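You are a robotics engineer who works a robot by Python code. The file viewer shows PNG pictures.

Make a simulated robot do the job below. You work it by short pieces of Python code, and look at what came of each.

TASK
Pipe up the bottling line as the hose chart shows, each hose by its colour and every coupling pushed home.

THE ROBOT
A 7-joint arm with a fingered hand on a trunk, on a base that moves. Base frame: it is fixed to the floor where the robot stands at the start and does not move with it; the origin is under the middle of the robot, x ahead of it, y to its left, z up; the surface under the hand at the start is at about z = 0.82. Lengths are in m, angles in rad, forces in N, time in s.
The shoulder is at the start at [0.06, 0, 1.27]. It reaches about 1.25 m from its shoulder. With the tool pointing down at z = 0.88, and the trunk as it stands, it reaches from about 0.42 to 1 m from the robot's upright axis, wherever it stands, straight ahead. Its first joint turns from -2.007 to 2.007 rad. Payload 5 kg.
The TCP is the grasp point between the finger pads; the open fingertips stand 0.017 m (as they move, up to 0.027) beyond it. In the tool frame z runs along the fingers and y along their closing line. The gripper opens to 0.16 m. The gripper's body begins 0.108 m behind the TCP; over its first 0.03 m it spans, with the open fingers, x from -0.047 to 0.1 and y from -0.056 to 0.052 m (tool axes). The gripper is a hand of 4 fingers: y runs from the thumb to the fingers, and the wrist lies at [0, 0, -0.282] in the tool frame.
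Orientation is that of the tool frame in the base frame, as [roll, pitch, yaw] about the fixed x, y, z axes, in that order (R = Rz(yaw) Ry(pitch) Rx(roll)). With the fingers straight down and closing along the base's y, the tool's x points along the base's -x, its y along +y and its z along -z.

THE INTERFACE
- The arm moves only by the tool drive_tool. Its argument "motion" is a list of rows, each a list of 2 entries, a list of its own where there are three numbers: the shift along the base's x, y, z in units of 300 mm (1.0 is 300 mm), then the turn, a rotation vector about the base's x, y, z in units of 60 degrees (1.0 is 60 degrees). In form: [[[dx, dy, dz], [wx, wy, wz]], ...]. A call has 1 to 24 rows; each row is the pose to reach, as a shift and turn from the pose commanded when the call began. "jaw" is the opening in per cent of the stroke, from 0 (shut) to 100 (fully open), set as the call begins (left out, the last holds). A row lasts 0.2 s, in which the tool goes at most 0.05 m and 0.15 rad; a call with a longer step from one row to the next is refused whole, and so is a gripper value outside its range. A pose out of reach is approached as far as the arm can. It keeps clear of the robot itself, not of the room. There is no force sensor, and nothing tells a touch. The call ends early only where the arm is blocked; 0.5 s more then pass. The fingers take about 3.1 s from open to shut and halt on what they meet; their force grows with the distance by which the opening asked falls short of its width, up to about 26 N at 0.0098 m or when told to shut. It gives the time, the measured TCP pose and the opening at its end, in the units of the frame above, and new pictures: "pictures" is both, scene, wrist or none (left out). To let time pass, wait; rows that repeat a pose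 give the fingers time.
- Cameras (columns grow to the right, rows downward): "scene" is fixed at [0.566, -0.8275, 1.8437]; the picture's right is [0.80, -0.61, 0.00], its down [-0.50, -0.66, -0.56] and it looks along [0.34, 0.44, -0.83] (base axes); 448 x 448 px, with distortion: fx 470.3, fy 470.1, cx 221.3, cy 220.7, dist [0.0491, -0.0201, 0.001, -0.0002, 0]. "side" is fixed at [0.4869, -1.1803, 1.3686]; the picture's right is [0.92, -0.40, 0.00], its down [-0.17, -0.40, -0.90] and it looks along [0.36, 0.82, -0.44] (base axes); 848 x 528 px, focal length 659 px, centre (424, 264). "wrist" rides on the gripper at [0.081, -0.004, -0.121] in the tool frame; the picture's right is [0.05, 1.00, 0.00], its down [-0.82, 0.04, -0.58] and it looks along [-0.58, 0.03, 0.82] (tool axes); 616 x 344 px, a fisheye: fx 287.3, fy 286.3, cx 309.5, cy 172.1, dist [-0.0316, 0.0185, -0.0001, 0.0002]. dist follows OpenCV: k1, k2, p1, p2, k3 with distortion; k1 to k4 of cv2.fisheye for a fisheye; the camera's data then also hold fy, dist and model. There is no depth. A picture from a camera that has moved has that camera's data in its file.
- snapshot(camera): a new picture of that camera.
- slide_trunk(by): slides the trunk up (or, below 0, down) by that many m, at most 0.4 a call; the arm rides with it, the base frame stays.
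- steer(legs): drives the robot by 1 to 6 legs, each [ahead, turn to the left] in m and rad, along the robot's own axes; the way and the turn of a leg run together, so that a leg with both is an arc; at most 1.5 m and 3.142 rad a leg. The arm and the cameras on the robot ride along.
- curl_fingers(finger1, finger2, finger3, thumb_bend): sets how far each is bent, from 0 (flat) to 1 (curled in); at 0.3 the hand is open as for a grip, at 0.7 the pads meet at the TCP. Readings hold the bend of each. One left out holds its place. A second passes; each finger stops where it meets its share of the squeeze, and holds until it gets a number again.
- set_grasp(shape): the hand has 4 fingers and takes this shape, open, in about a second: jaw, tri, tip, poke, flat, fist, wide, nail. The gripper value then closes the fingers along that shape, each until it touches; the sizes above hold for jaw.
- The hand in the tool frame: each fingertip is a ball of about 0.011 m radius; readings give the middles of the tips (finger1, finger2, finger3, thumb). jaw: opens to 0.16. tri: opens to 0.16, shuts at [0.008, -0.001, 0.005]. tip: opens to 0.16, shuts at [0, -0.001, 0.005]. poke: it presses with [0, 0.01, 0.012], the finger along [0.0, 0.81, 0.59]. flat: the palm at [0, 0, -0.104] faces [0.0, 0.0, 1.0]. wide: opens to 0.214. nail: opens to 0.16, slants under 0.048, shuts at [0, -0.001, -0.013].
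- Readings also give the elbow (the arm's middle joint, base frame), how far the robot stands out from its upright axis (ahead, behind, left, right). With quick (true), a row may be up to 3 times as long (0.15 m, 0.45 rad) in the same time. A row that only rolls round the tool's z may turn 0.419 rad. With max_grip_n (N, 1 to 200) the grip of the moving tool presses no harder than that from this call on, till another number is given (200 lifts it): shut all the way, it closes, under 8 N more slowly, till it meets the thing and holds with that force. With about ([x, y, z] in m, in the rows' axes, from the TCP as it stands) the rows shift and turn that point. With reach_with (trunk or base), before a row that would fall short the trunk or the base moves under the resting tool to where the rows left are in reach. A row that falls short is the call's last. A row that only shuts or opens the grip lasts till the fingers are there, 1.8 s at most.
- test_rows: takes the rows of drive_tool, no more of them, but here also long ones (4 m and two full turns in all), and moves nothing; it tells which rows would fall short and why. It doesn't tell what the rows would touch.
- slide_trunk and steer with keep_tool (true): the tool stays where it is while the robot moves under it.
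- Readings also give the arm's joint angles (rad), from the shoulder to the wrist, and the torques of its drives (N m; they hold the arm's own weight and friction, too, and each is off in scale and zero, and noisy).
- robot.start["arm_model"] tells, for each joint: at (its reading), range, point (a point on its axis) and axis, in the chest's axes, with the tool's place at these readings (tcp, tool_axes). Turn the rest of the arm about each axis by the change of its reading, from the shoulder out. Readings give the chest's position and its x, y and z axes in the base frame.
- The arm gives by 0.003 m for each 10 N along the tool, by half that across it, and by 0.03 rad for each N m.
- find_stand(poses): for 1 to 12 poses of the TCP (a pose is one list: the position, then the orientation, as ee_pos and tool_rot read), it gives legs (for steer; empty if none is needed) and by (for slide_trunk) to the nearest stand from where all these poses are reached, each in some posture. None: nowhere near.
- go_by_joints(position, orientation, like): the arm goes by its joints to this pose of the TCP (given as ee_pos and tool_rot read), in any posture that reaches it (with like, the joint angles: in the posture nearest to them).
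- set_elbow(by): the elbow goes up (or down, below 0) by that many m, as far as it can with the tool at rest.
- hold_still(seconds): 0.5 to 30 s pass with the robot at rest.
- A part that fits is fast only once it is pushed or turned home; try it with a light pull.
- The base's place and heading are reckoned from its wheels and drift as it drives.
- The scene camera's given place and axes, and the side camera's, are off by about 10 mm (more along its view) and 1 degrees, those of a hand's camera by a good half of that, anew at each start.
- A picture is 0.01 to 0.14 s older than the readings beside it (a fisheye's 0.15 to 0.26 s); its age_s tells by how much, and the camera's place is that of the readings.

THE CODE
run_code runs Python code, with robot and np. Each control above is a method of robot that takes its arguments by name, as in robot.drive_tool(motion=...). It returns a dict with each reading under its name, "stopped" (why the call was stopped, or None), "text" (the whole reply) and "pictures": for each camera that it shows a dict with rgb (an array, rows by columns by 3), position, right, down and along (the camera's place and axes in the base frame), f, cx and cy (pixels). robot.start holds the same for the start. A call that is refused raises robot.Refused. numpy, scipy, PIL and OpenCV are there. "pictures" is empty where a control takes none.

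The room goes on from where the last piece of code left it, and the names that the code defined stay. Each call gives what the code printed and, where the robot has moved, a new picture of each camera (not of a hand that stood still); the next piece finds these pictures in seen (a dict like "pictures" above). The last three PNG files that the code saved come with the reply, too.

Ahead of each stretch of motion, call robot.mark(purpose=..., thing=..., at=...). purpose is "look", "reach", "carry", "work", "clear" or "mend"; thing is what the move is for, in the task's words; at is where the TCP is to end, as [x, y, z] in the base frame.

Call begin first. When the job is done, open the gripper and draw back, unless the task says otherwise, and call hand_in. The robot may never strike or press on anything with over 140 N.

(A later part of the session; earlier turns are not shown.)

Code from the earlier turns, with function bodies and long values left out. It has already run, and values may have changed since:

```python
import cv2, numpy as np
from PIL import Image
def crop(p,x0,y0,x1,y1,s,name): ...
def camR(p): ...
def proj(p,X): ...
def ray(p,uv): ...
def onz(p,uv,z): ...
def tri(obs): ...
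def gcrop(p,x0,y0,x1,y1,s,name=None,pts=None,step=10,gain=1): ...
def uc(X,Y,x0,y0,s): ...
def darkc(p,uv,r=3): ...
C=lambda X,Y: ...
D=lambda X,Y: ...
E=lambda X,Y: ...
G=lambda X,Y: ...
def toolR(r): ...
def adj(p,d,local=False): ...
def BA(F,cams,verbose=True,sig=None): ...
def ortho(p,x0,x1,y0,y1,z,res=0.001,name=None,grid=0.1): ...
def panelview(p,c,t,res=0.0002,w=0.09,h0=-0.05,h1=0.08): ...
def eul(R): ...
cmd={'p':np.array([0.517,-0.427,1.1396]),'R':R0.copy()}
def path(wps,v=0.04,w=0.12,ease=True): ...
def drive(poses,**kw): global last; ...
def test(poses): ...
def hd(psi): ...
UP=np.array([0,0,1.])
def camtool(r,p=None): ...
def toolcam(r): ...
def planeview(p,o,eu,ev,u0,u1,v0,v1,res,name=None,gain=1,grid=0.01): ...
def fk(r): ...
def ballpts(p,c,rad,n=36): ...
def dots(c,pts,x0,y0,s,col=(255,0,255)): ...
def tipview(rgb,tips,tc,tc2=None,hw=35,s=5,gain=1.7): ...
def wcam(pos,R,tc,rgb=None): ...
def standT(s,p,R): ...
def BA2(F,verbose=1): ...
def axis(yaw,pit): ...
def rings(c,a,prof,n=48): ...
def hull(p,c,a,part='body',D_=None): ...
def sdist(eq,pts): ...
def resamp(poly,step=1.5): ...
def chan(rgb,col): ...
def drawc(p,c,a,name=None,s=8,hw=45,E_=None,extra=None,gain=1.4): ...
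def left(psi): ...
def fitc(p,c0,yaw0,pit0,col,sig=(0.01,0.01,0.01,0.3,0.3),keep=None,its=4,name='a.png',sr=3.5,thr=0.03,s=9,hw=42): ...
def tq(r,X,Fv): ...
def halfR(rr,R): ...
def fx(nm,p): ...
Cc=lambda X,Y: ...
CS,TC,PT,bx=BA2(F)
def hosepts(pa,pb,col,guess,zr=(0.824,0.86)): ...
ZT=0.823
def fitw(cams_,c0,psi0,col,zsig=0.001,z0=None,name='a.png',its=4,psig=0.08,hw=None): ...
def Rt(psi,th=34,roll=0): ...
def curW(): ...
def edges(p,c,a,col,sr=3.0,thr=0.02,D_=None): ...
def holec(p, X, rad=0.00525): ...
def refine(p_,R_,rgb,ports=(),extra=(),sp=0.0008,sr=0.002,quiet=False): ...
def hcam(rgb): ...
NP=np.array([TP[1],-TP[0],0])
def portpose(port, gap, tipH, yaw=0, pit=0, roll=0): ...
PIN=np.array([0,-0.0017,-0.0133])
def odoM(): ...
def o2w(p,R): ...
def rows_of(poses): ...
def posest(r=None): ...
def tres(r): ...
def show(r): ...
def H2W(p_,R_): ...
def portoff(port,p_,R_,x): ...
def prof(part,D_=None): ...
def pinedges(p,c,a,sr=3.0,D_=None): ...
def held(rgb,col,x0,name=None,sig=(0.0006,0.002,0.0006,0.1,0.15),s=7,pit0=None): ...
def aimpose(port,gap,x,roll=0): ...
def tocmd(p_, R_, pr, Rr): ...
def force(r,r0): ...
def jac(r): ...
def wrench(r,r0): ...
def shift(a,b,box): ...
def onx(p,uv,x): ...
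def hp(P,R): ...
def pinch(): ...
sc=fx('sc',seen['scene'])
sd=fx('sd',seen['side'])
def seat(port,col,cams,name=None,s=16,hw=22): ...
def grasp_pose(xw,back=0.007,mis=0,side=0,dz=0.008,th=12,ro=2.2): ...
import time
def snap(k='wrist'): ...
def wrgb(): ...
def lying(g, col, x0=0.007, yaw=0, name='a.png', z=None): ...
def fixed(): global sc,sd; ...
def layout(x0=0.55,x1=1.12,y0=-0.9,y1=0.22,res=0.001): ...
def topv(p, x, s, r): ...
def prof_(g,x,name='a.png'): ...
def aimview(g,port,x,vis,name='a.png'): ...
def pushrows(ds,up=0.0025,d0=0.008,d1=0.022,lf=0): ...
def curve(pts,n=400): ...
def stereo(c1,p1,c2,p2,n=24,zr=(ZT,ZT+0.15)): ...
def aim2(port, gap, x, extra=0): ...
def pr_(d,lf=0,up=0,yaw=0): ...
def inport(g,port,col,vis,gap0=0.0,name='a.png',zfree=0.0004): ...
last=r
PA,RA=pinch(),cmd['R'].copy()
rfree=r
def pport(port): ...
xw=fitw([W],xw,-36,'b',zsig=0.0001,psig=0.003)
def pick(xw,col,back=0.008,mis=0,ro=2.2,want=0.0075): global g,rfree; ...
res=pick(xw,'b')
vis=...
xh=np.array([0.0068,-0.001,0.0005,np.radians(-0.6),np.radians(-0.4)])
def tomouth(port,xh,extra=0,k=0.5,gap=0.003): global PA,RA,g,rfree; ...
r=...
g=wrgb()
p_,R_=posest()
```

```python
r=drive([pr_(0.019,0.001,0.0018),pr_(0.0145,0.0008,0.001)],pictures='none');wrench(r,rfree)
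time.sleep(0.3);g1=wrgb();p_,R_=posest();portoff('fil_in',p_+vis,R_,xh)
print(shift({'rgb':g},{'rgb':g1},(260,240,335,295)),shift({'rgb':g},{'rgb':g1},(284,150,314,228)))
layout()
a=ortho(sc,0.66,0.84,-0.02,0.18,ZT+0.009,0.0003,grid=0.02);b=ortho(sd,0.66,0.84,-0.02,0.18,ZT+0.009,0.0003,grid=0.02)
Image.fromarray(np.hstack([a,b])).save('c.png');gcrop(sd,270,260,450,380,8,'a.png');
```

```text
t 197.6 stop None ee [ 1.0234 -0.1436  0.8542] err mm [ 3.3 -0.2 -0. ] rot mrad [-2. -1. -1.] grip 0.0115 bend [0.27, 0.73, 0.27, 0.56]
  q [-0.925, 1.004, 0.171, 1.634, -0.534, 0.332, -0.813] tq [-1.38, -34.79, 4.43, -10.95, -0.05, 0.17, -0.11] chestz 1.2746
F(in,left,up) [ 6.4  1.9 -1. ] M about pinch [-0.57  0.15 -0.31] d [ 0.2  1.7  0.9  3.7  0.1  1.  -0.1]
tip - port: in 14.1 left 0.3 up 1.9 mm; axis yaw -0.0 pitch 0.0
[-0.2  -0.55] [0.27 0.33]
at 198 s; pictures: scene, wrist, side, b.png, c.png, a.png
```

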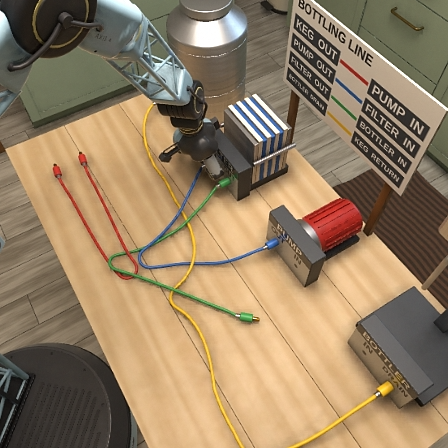

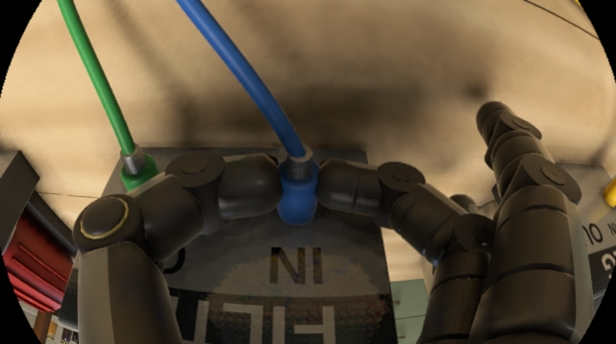

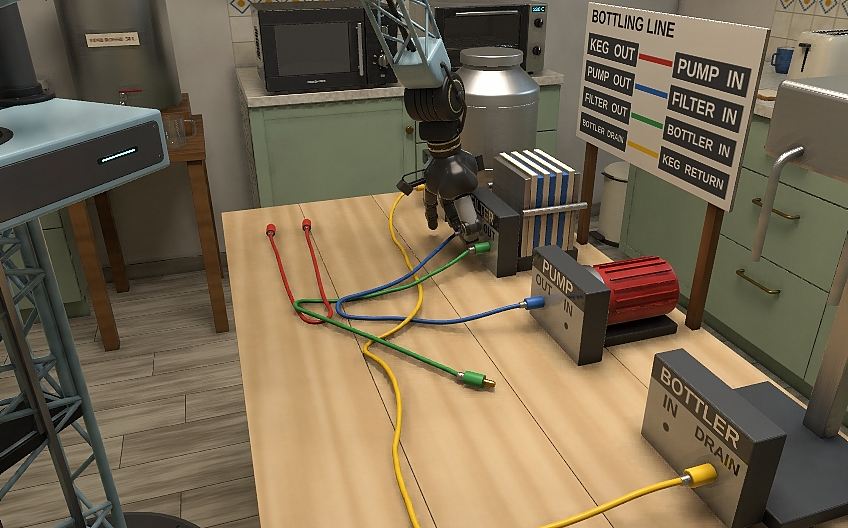

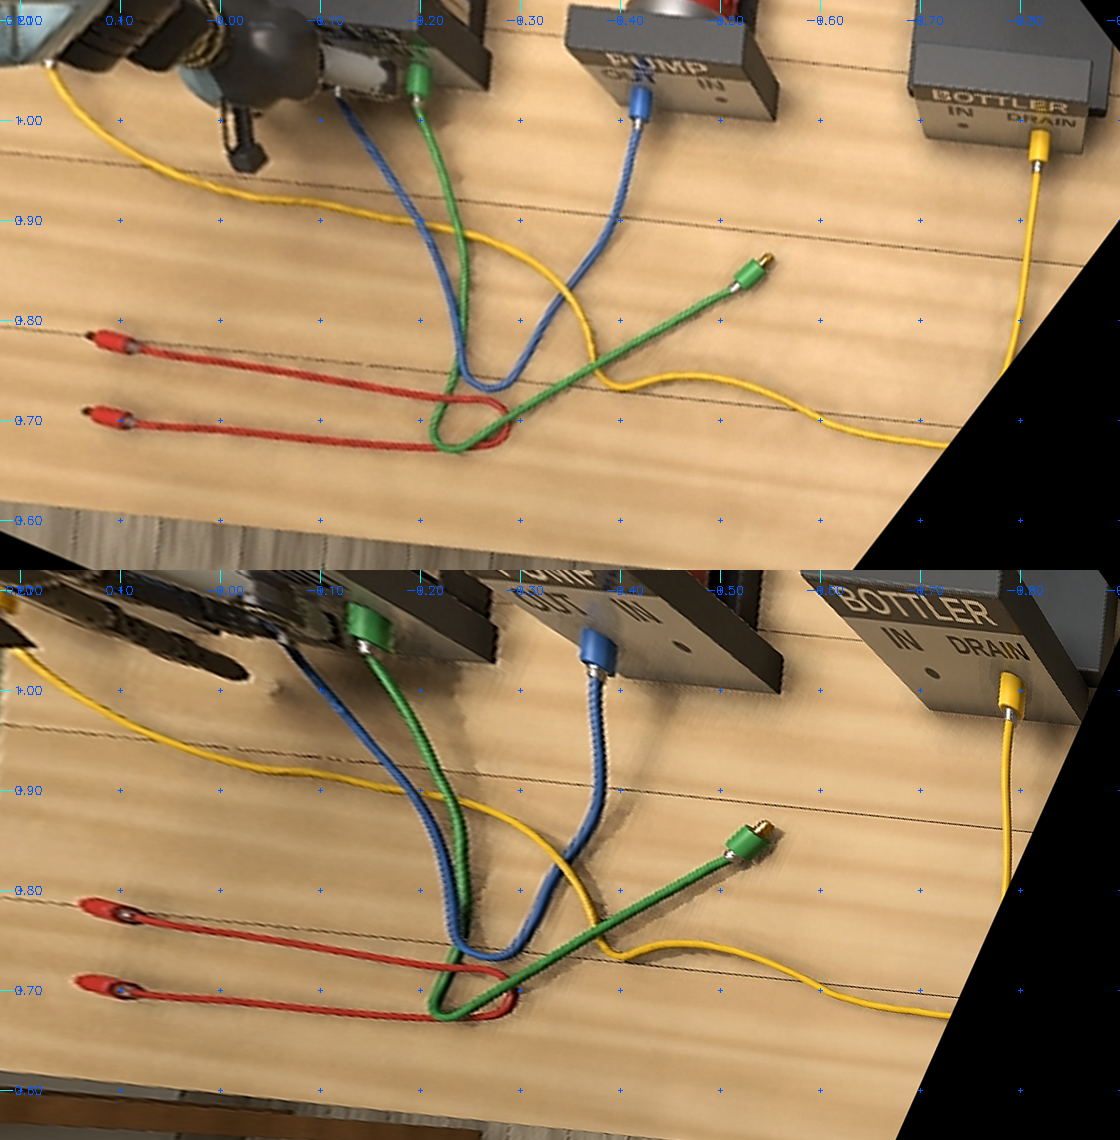

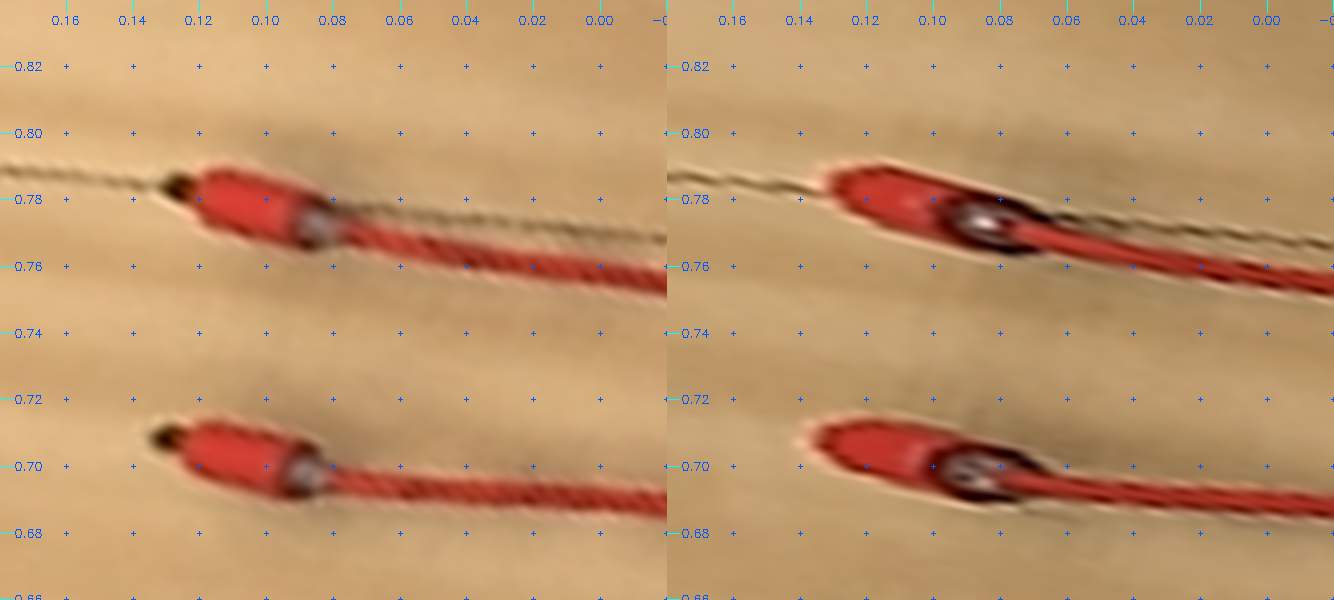

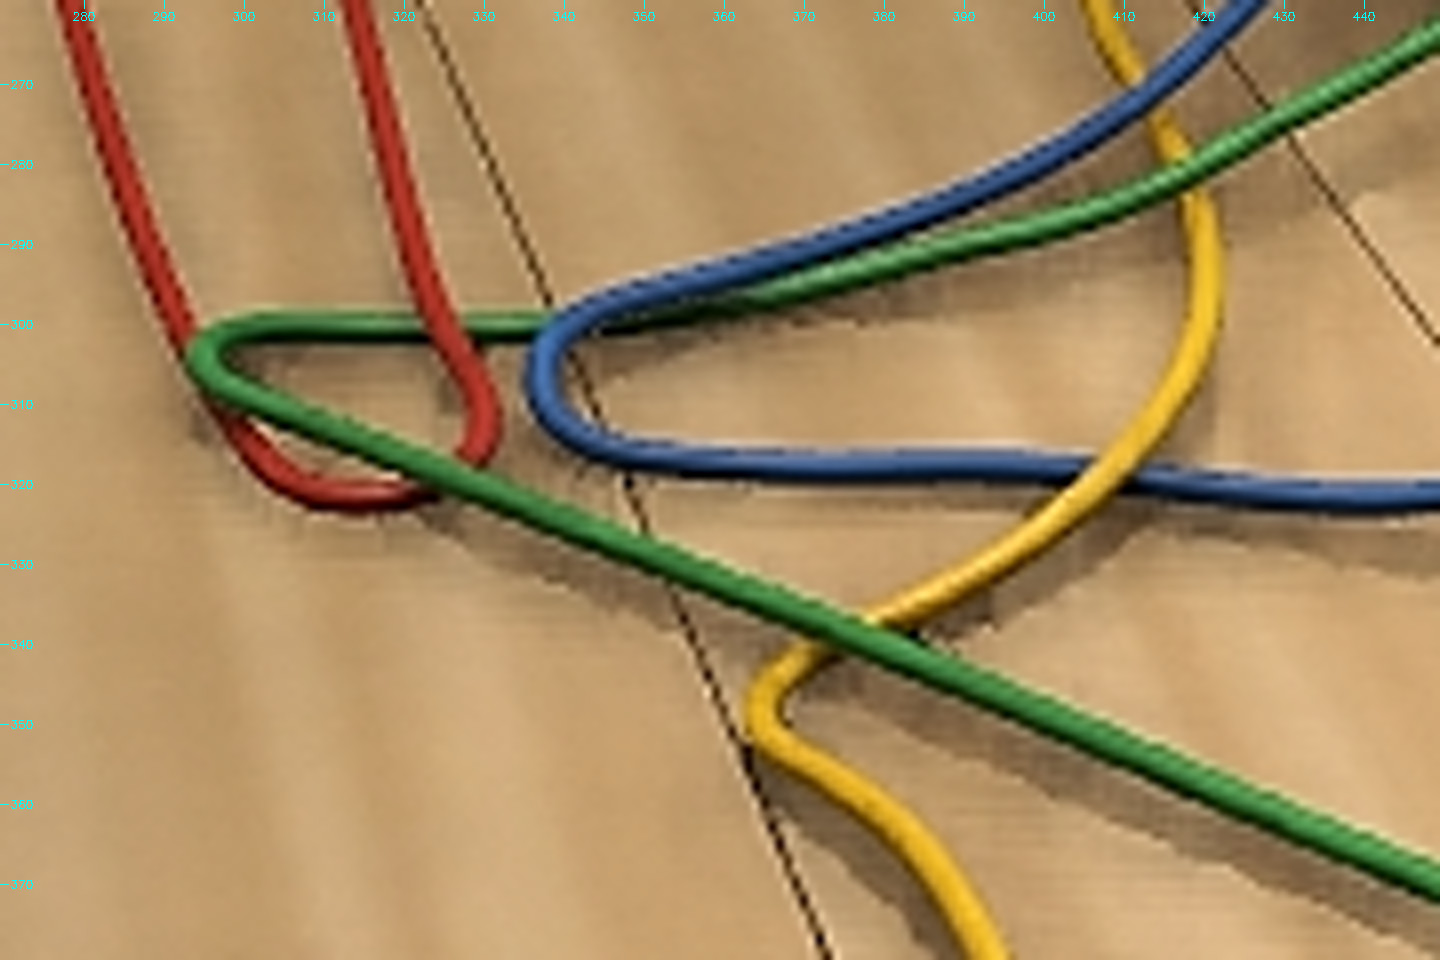

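```python
xw=np.array([0.778,0.103,ZT+0.009,np.radians(76),0])
Pg,Rg=grasp_pose(xw,0.008,12,0)
p0=pr_(0.018,0.0008,0.001);P0=p0[0]+p0[1]@PIN;R_0=p0[1]
wps=[hp(P0-NP*0.028+UP*0.033,R_0),hp([0.88,-0.01,0.91],Rt(42,12,2.2)),hp(Pg+UP*0.042,Rg)]
robot.mark(purpose='clear',thing='blue coupling in FILTER IN',at=wps[0][0].tolist())
drive([p0],pictures='none');drive([p0],jaw=17,pictures='none')
robot.mark(purpose='reach',thing='red coupling for PUMP IN',at=hp(Pg,Rg)[0].tolist())
r=drive(path(wps,v=0.033,w=0.13),pictures='none')
time.sleep(0.4);g=wrgb();p_,R_=posest();W=wcam(p_,R_,TC,g);fixed()
seat('fil_in','b',[sd,sc],'b.png',s=12,hw=20)
xw=fitw([W],xw,76,'r',zsig=0.0001,psig=0.003)
ortho(W,0.66,0.86,0.02,0.2,ZT+0.009,0.00025,'c.png',grid=0.02);
```

```text
t 198.1 stop None ee [ 1.0235 -0.1437  0.8539] err mm [-0.1  0.  -0.3] rot mrad [-2.  3. -1.] grip 0.0115 bend [0.27, 0.73, 0.27, 0.56]
  q [-0.92, 1.005, 0.176, 1.628, -0.534, 0.339, -0.819] tq [-1.33, -36.12, 4.1, -17.31, -0.18, -1.11, -0.21] chestz 1.2746
t 199.5 stop None ee [ 1.0247 -0.1442  0.8539] err mm [ 1.1 -0.4 -0.3] rot mrad [-3.  1. -1.] grip 0.0279 bend [0.05, 0.68, 0.05, 0.52]
  q [-0.922, 1.007, 0.175, 1.628, -0.534, 0.337, -0.817] tq [-0.55, -35.32, 3.8, -14.96, -0.09, -0.56, -0.09] chestz 1.2746
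t 203.1 stop None ee [0.7749 0.0996 0.8599] err mm [ 0.9  1.5 -0.2] rot mrad [-2. -3. -1.] grip 0.0277 bend [0.02, 0.68, 0.02, 0.53]
  q [-0.913, 1.03, 0.641, 1.906, -0.97, 0.41, -1.758] tq [0.33, -30.34, 9.56, -9.8, 0.0, -0.43, -0.08] chestz 1.2737
centre [0.7781 0.1045 0.8322] yaw,pitch [75.1  0.1] [92]
at 203 s; pictures: scene, wrist, side, b.png, a.png, c.png
```

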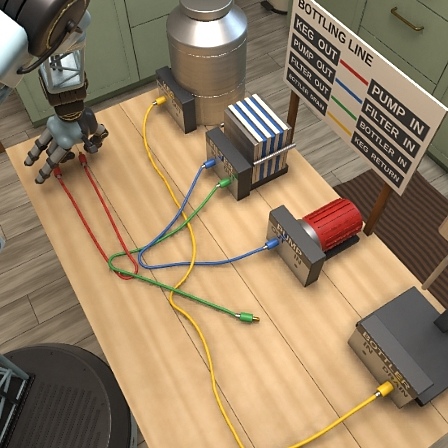

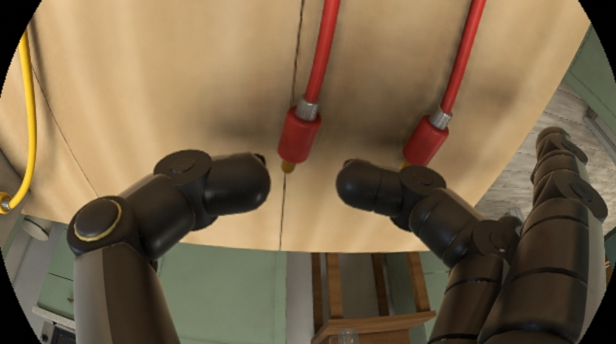

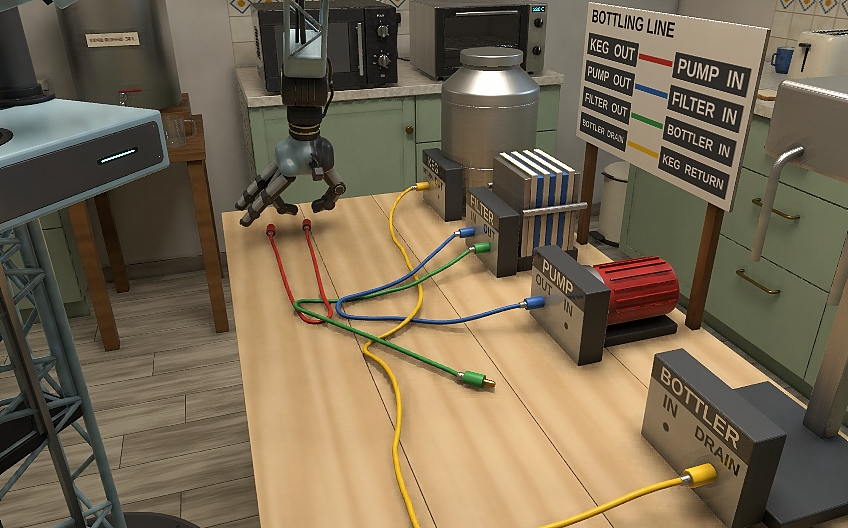

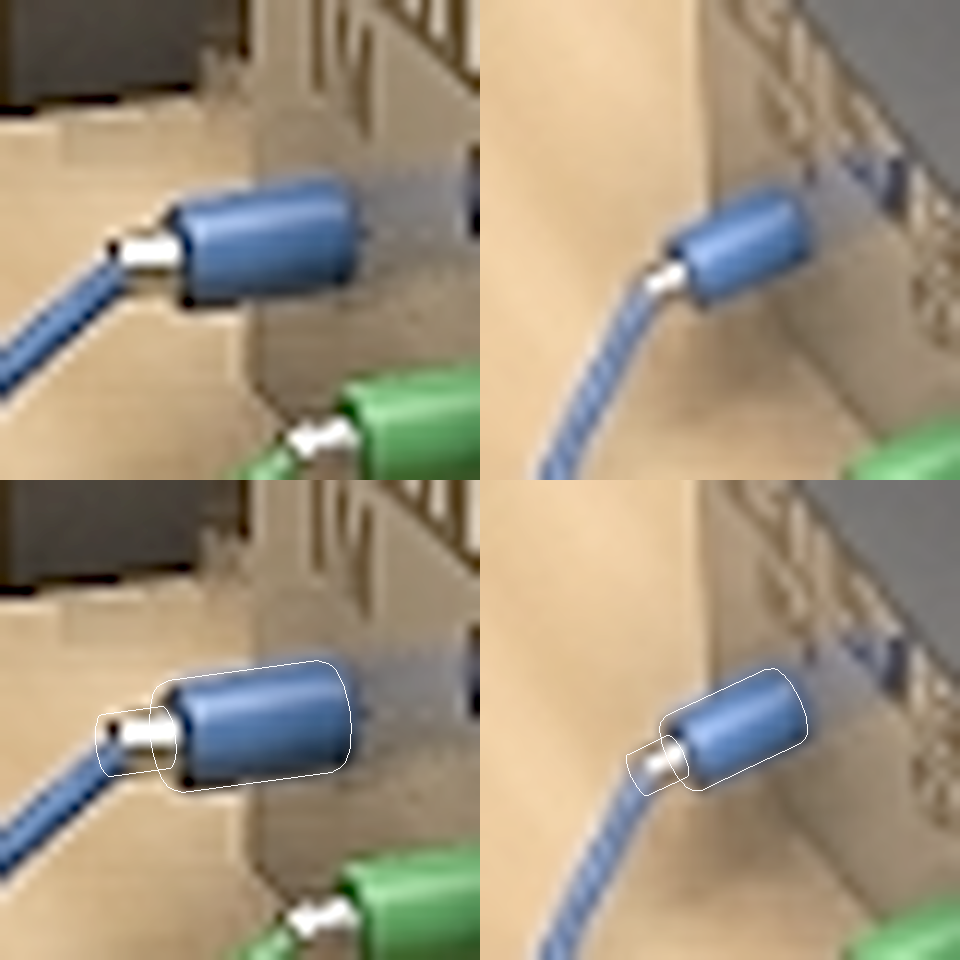

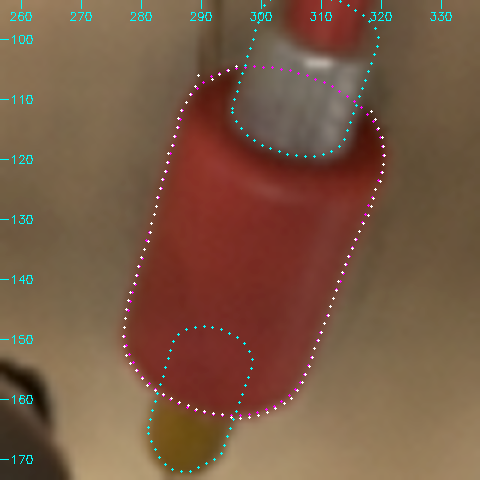

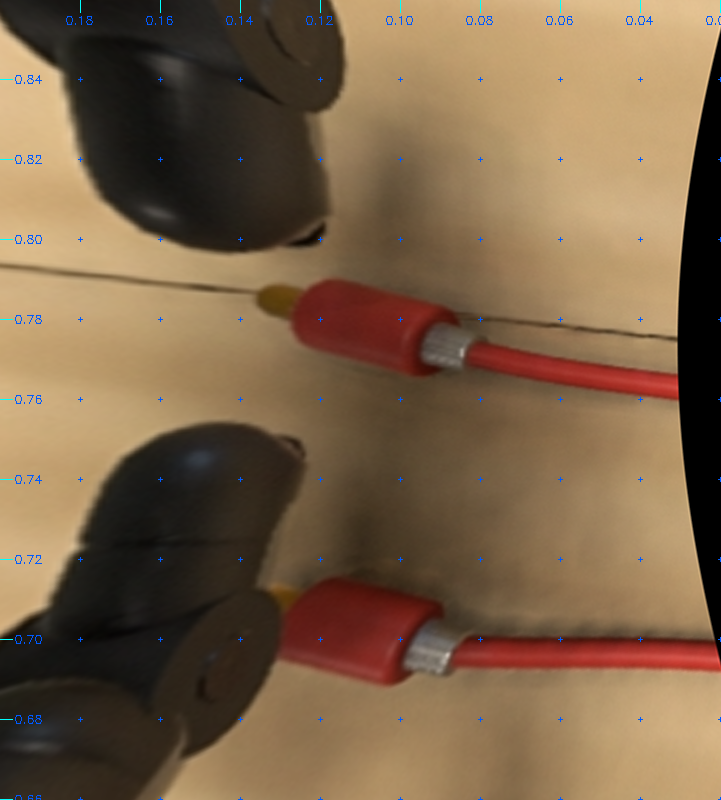

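```python
res=pick(xw,'r',back=0.0075,mis=12,want=0.0072)
if res:
    Pg,Rg,x0=res
    robot.mark(purpose='carry',thing='red coupling to PUMP IN',at=(PT['pump_in']-NP*0.055).tolist())
    drive([hp(Pg+UP*z+np.array([a,-b,0]),Rg) for z,a,b in((0.003,0,0),(0.006,0,0),(0.011,0,0),(0.018,0.001,0),(0.027,0.002,0.001),(0.038,0.004,0.003),(0.047,0.006,0.005))],pictures='none')
    r=robot.curl_fingers(finger1=0,finger3=0);last=r;show(r);print(r['fingertips'])
    time.sleep(0.3);g=wrgb();xh,tip,im=held(g,'r',[0.0062,-0.0015,0,-0.13,0],name='a.png')
```

```text
t 204.8 stop None ee [0.7748 0.1009 0.819 ] err mm [0.7 0.8 0.9] rot mrad [-1. -3.  3.] grip 0.0279 bend [0.02, 0.68, 0.02, 0.53]
  q [-0.962, 1.082, 0.578, 1.874, -1.007, 0.356, -1.714] tq [-0.23, -30.17, 7.46, -6.8, -0.16, -0.02, -0.08] chestz 1.2738
force on hand N: in 1.3 left 1.6 up 1.3
centre in hand mm [ 3.4 -0.8  0.1] yaw -11.6 108
NOT CLOSED
at 205 s; pictures: scene, wrist, side, b.png
```

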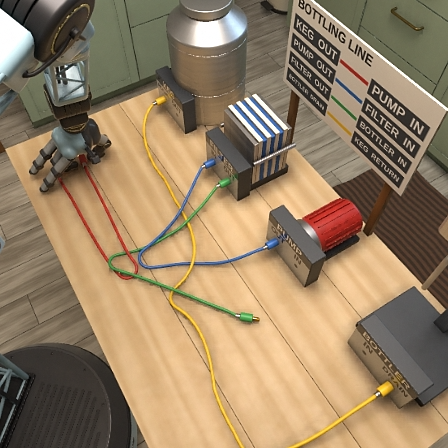

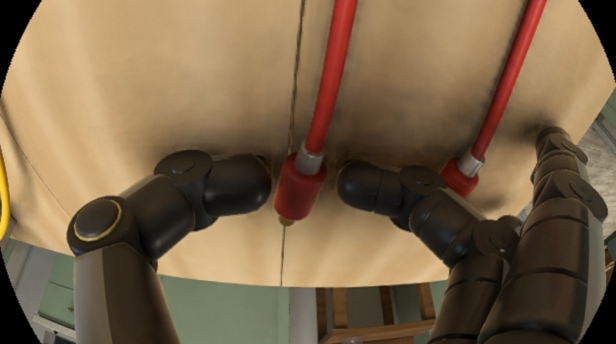

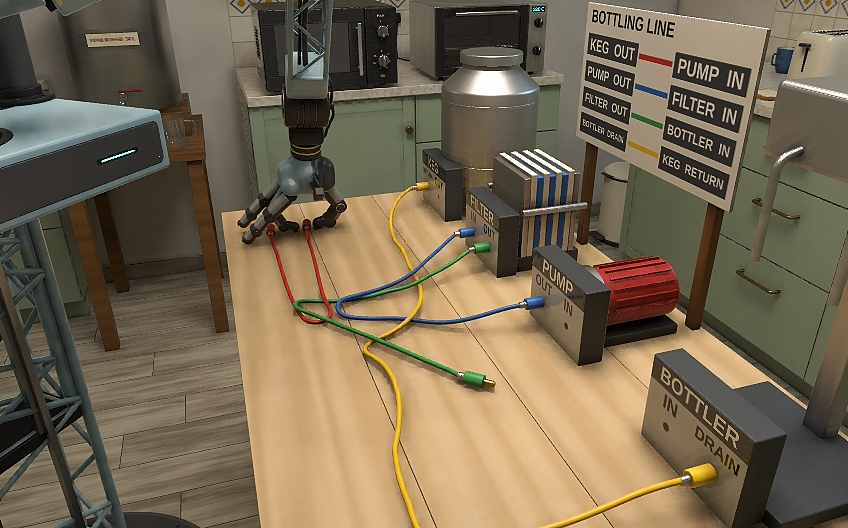

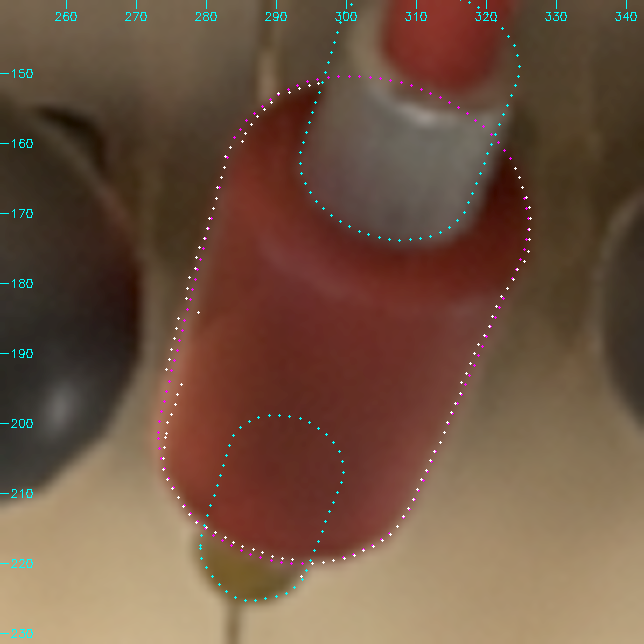

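```python
Rg=cmd['R'].copy();Pg=pinch()-hd(75)*0.003
drive([hp(Pg+UP*0.001,Rg)],pictures='none')
drive([hp(Pg,Rg)]*5,jaw=0,pictures='none')
robot.mark(purpose='carry',thing='red coupling to PUMP IN',at=(PT['pump_in']-NP*0.055).tolist())
drive([hp(Pg+UP*z+np.array([a,-b,0]),Rg) for z,a,b in((0.003,0,0),(0.006,0,0),(0.011,0,0),(0.018,0.001,0),(0.027,0.002,0.001),(0.038,0.004,0.003),(0.047,0.006,0.005))],pictures='none')
r=robot.curl_fingers(finger1=0,finger3=0);last=r;show(r);print(r['fingertips'])
time.sleep(0.3);g=wrgb();xh,tip,im=held(g,'r',[0.0062,-0.0015,0,-0.13,0],name='a.png')
```

```text
t 205.3 stop None ee [0.7742 0.0987 0.8204] err mm [0.8 1.5 1.3] rot mrad [ 0. -5.  3.] grip 0.0274 bend [0.02, 0.68, 0.02, 0.54]
  q [-0.962, 1.077, 0.571, 1.883, -1.012, 0.347, -1.71] tq [0.61, -29.22, 7.12, -6.09, -0.04, 0.54, 0.01] chestz 1.2737
t 206.8 stop None ee [0.7735 0.0985 0.8196] err mm [0.1 1.3 1.5] rot mrad [-3.  8.  5.] grip 0.013 bend [0.07, 0.73, 0.13, 0.56]
  q [-0.951, 1.086, 0.585, 1.878, -1.002, 0.363, -1.724] tq [-0.46, -29.68, 9.02, -8.71, -0.17, -0.63, -0.09] chestz 1.2737
t 208.6 stop None ee [0.7796 0.0925 0.8642] err mm [ 0.2  0.3 -0.9] rot mrad [-1.  0.  3.] grip 0.0121 bend [0.27, 0.72, 0.27, 0.56]
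  q [-0.892, 1.023, 0.651, 1.909, -0.962, 0.419, -1.765] tq [0.13, -30.71, 10.22, -10.07, 0.04, -0.52, -0.16] chestz 1.2737
t 209.6 stop None ee [0.7797 0.0924 0.8637] err mm [ 0.3  0.2 -1.4] rot mrad [-1.  0.  3.] grip 0.133 bend [0.02, 0.72, 0.03, 0.56]
  q [-0.892, 1.025, 0.651, 1.908, -0.962, 0.419, -1.765] tq [-0.67, -31.17, 9.87, -9.57, -0.03, -0.43, -0.06] chestz 1.2737
[[0.0298, 0.1241, -0.014], [0.0002, 0.0158, -0.0125], [-0.0304, 0.1247, -0.0149], [-0.0002, -0.0209, -0.0144]]
held centre [ 6.2 -1.4  0.1] yaw,pitch [-8.7  1.9] tip [34.8 -5.7  1. ] n 50 22
at 210 s; pictures: scene, wrist, side, a.png
```

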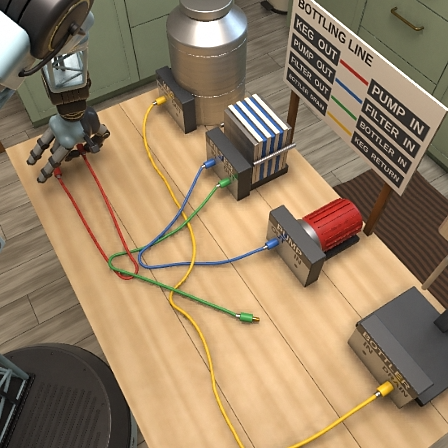

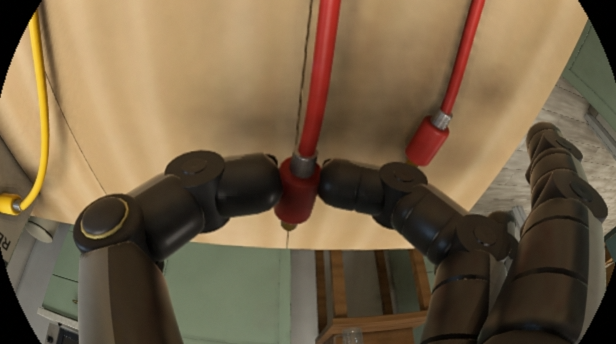

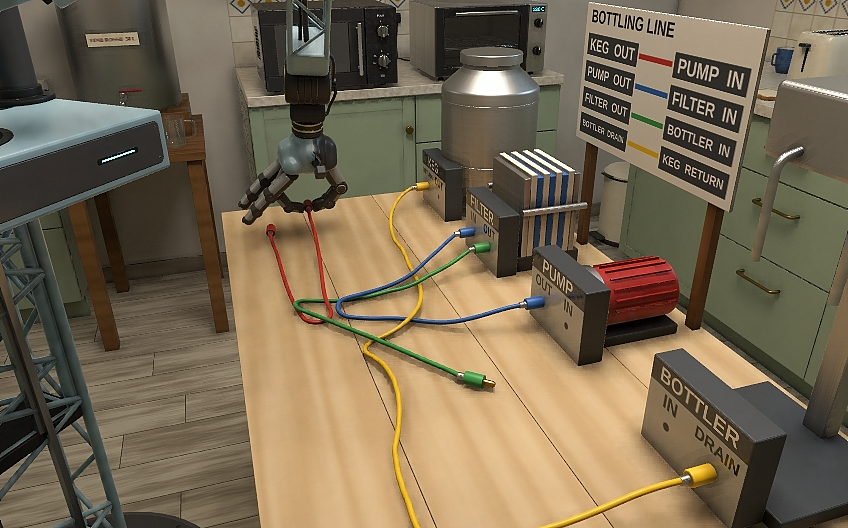

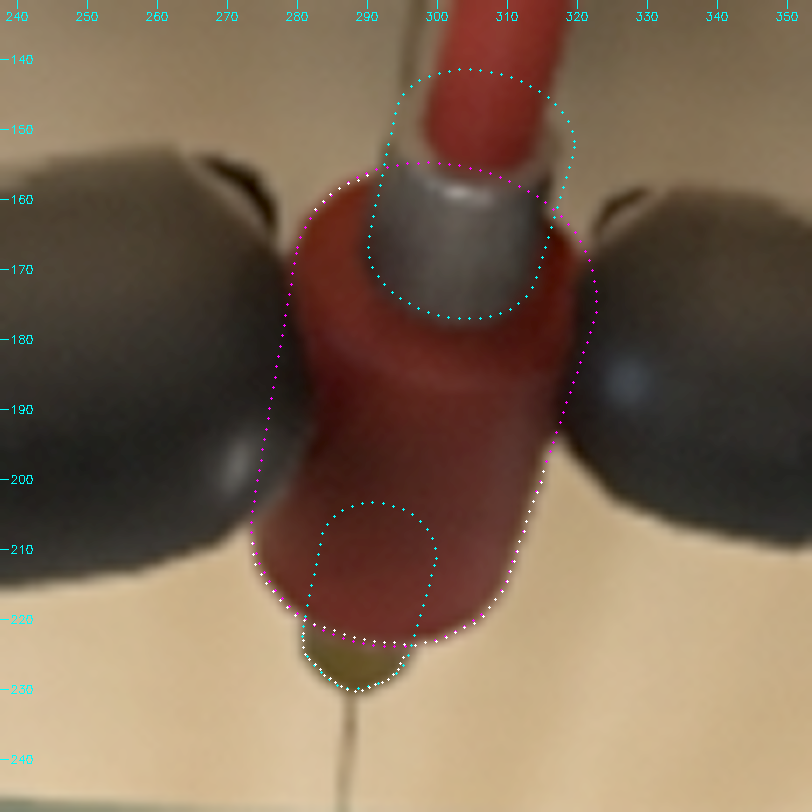

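```python
pa,Ra=aim2('pump_in',0.018,xh,0.5);print(pa+Ra@PIN)
wps=[hp([0.80,0.06,0.925],Rt(80,12,2.2)),hp([0.855,-0.02,0.98],Rt(56,12,2.2)),hp([0.915,-0.18,1.005],Rt(26,12,2.2)),hp([0.925,-0.36,0.985],Rt(8,12,2.2)),hp([0.93,-0.485,0.925],Rt(3,12,2.2)),(pa,Ra)]
ps=path(wps,v=0.024,w=0.1);print(len(ps));test(ps)
r=drive(ps[:22],pictures='none');rest=ps[22:];print(pinch())
time.sleep(0.3);layout()
```

```text
[ 0.951293   -0.50712895  0.86628478]
32
every row is in reach
fingertips at the last pose, as now bent (base frame): [[0.88, -0.271, 0.978], [0.923, -0.375, 0.978], [0.939, -0.265, 0.99], [0.927, -0.412, 0.978]]
t 214.6 stop None ee [ 0.9269 -0.3388  0.9745] err mm [ 0.3  0.6 -0.9] rot mrad [1. 1. 2.] grip 0.133 bend [0.02, 0.72, 0.01, 0.56]
  q [-0.36, 0.735, 0.464, 1.972, -0.606, 0.356, -1.332] tq [-1.15, -29.37, 6.29, -13.88, -0.2, -0.48, -0.07] chestz 1.2741
[ 0.92424189 -0.34195411  0.98834462]
at 215 s; pictures: scene, wrist, side, b.png
```

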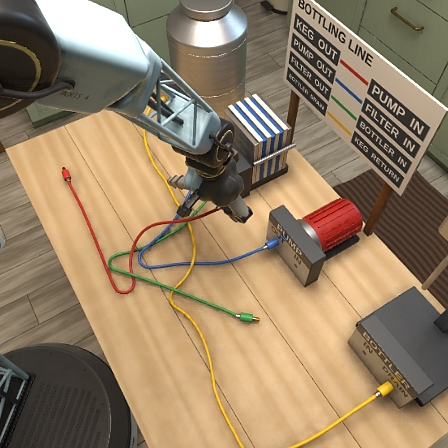

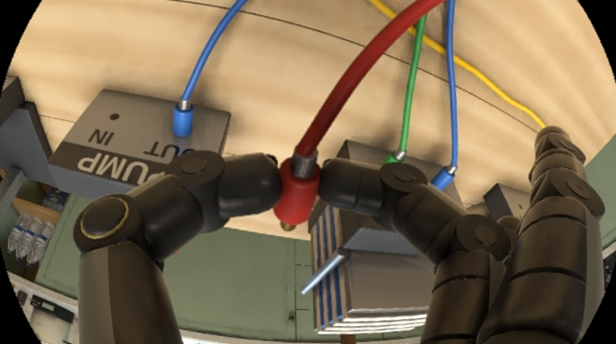

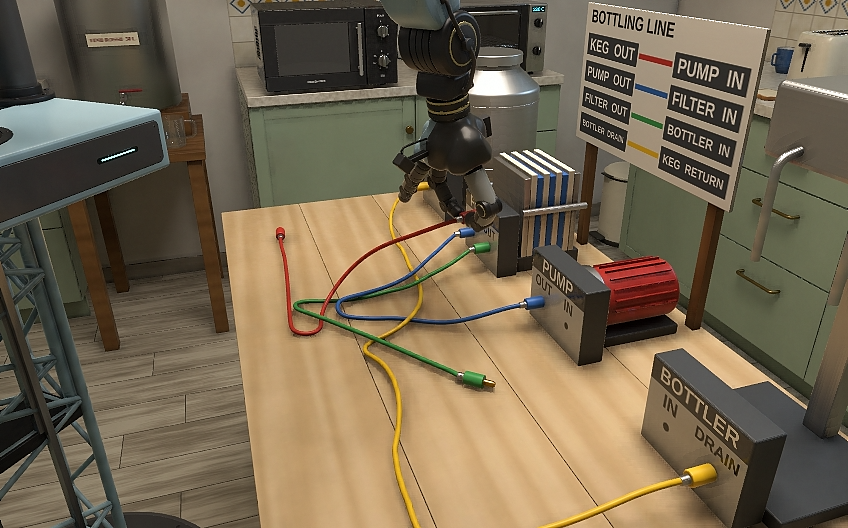

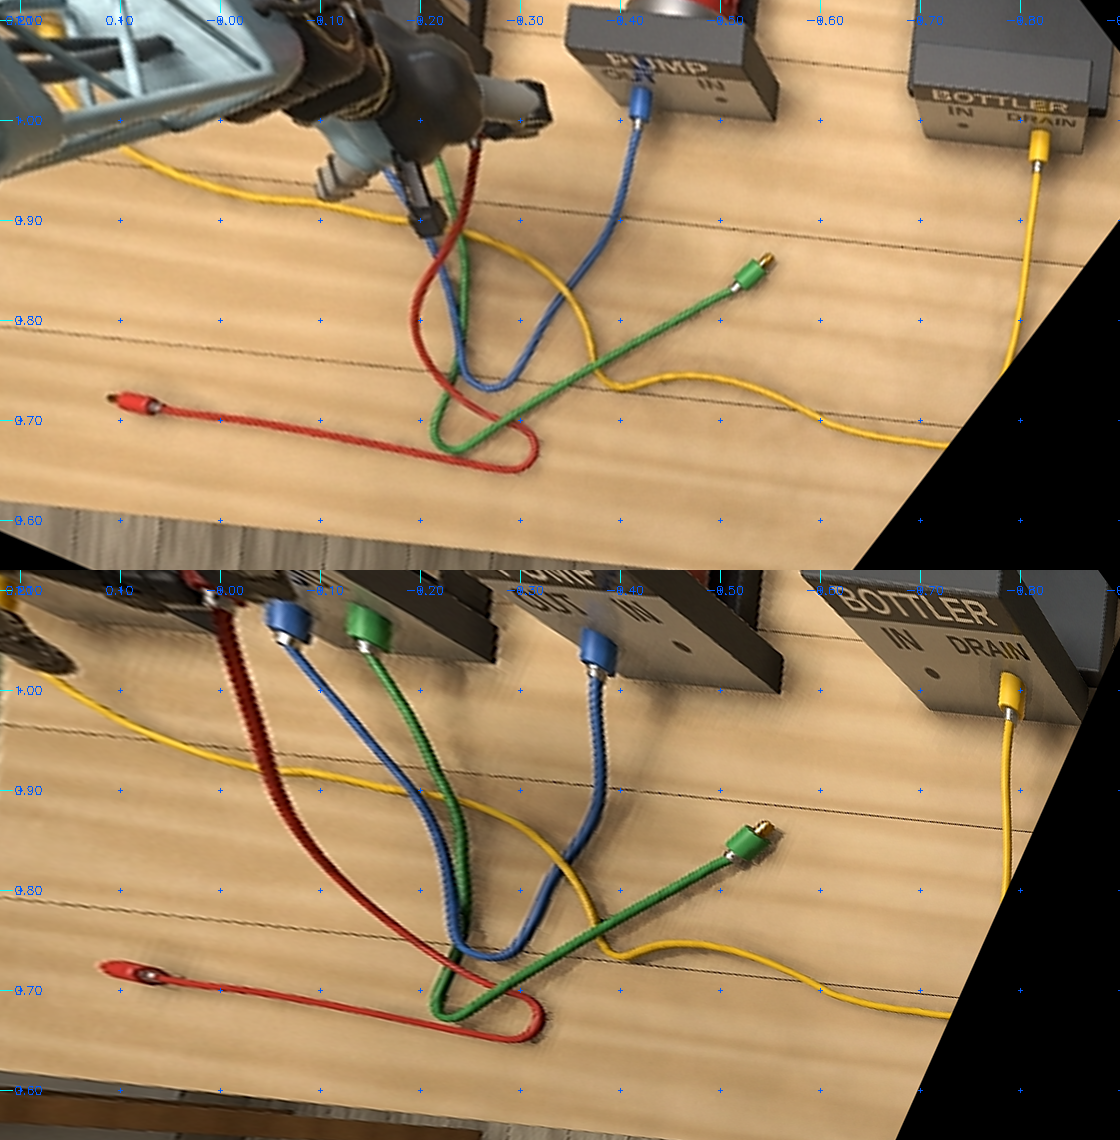

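```python
r=drive(rest,pictures='none')
time.sleep(0.4);g=wrgb();xh,tip,im=held(g,'r',xh,name='a.png')
p_,R_=posest();pr,Rr=refine(p_,R_,g,['pump_in']);portoff('pump_in',pr,Rr,xh);vis=pr-p_;layout()
```

```text
t 217.1 stop None ee [ 0.9558 -0.5034  0.8525] err mm [ 2.3  1.3 -0.8] rot mrad [0. 1. 1.] grip 0.1329 bend [0.02, 0.72, 0.01, 0.56]
  q [-0.206, 1.007, 0.394, 1.733, -0.63, 0.361, -1.471] tq [-0.26, -34.84, 6.83, -12.5, -0.16, -0.59, 0.0] chestz 1.2744
held centre [ 6.9 -1.5  0.2] yaw,pitch [-7.5  6.3] tip [35.4 -5.3  3.4] n 52 26
pump_in seen off mm (left,up) -0.7 0.2 dia 9.3
pose corr [-0.1  0.7 -0.1 -0.1  0.   0.2] res [ 0.2 -0. ]
tip - port: in -15.3 left 2.8 up 1.4 mm; axis yaw 1.8 pitch 4.4
at 218 s; pictures: scene, wrist, side, a.png, b.png
```

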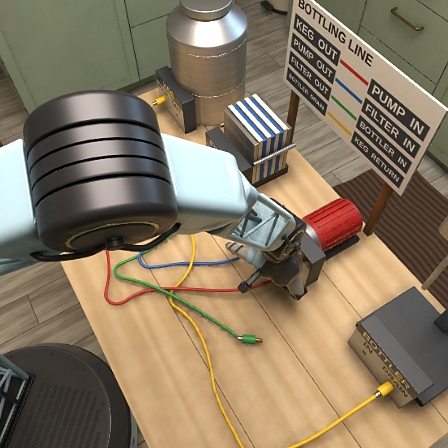

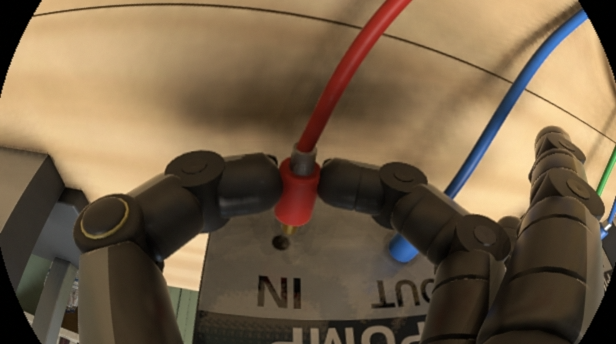

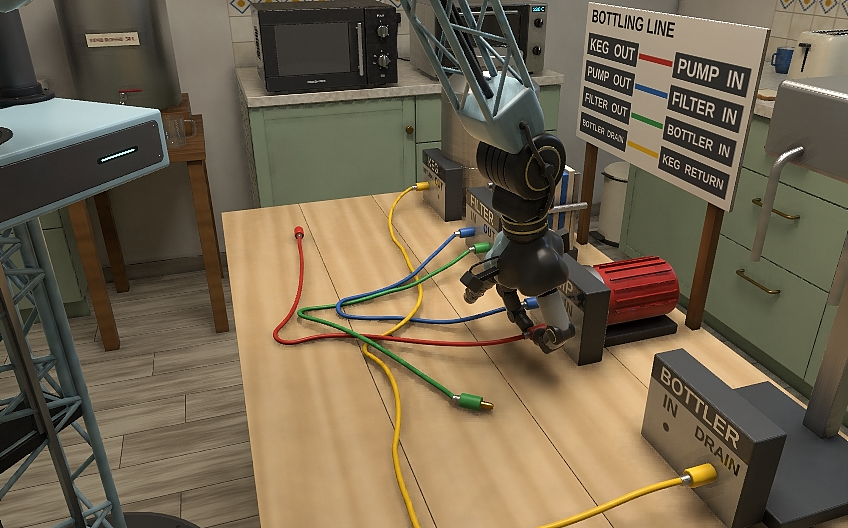

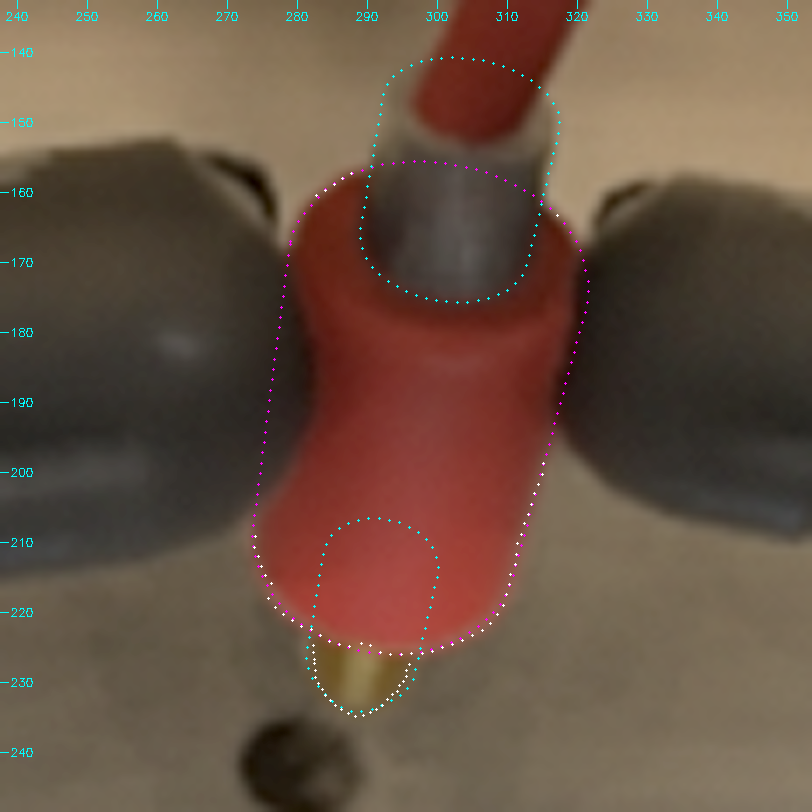

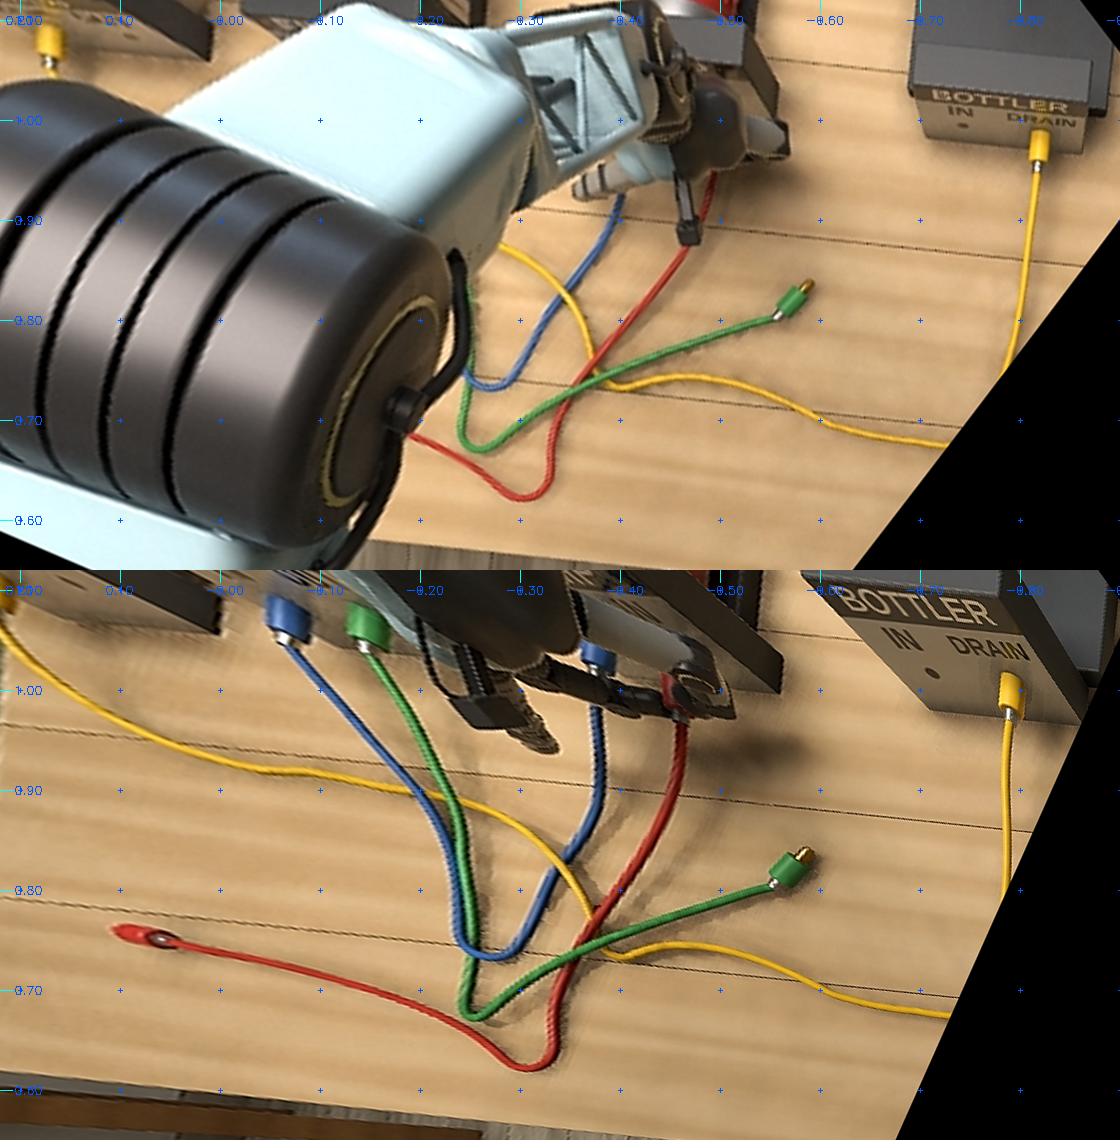

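```python
prof_(g,xh,'b.png')
xh=np.array([0.0069,-0.0015,0.0002,np.radians(-7.5),np.radians(6.0)])
robot.mark(purpose='work',thing='red coupling into PUMP IN',at=aimpose('pump_in',-0.0145,xh)[0].tolist())
o=tomouth('pump_in',xh,extra=1.5)
```

```text
model v: ferrule rear 155.8 junction 175.3 rear edge 185.2 front 226.0 tip 234.2
t 219.0 stop None ee [ 0.9657 -0.5064  0.8554] err mm [0.1 1.6 1.3] rot mrad [-3. -1.  0.] grip 0.1329 bend [0.02, 0.72, 0.01, 0.56]
  q [-0.201, 1.04, 0.431, 1.646, -0.6, 0.499, -1.504] tq [-0.27, -34.34, 6.3, -14.47, -0.13, -0.39, -0.11] chestz 1.2744
tip - port: in -4.2 left 0.8 up 1.8 mm; axis yaw 1.5 pitch 0.1
at 219 s; pictures: scene, wrist, side, b.png, a.png
```

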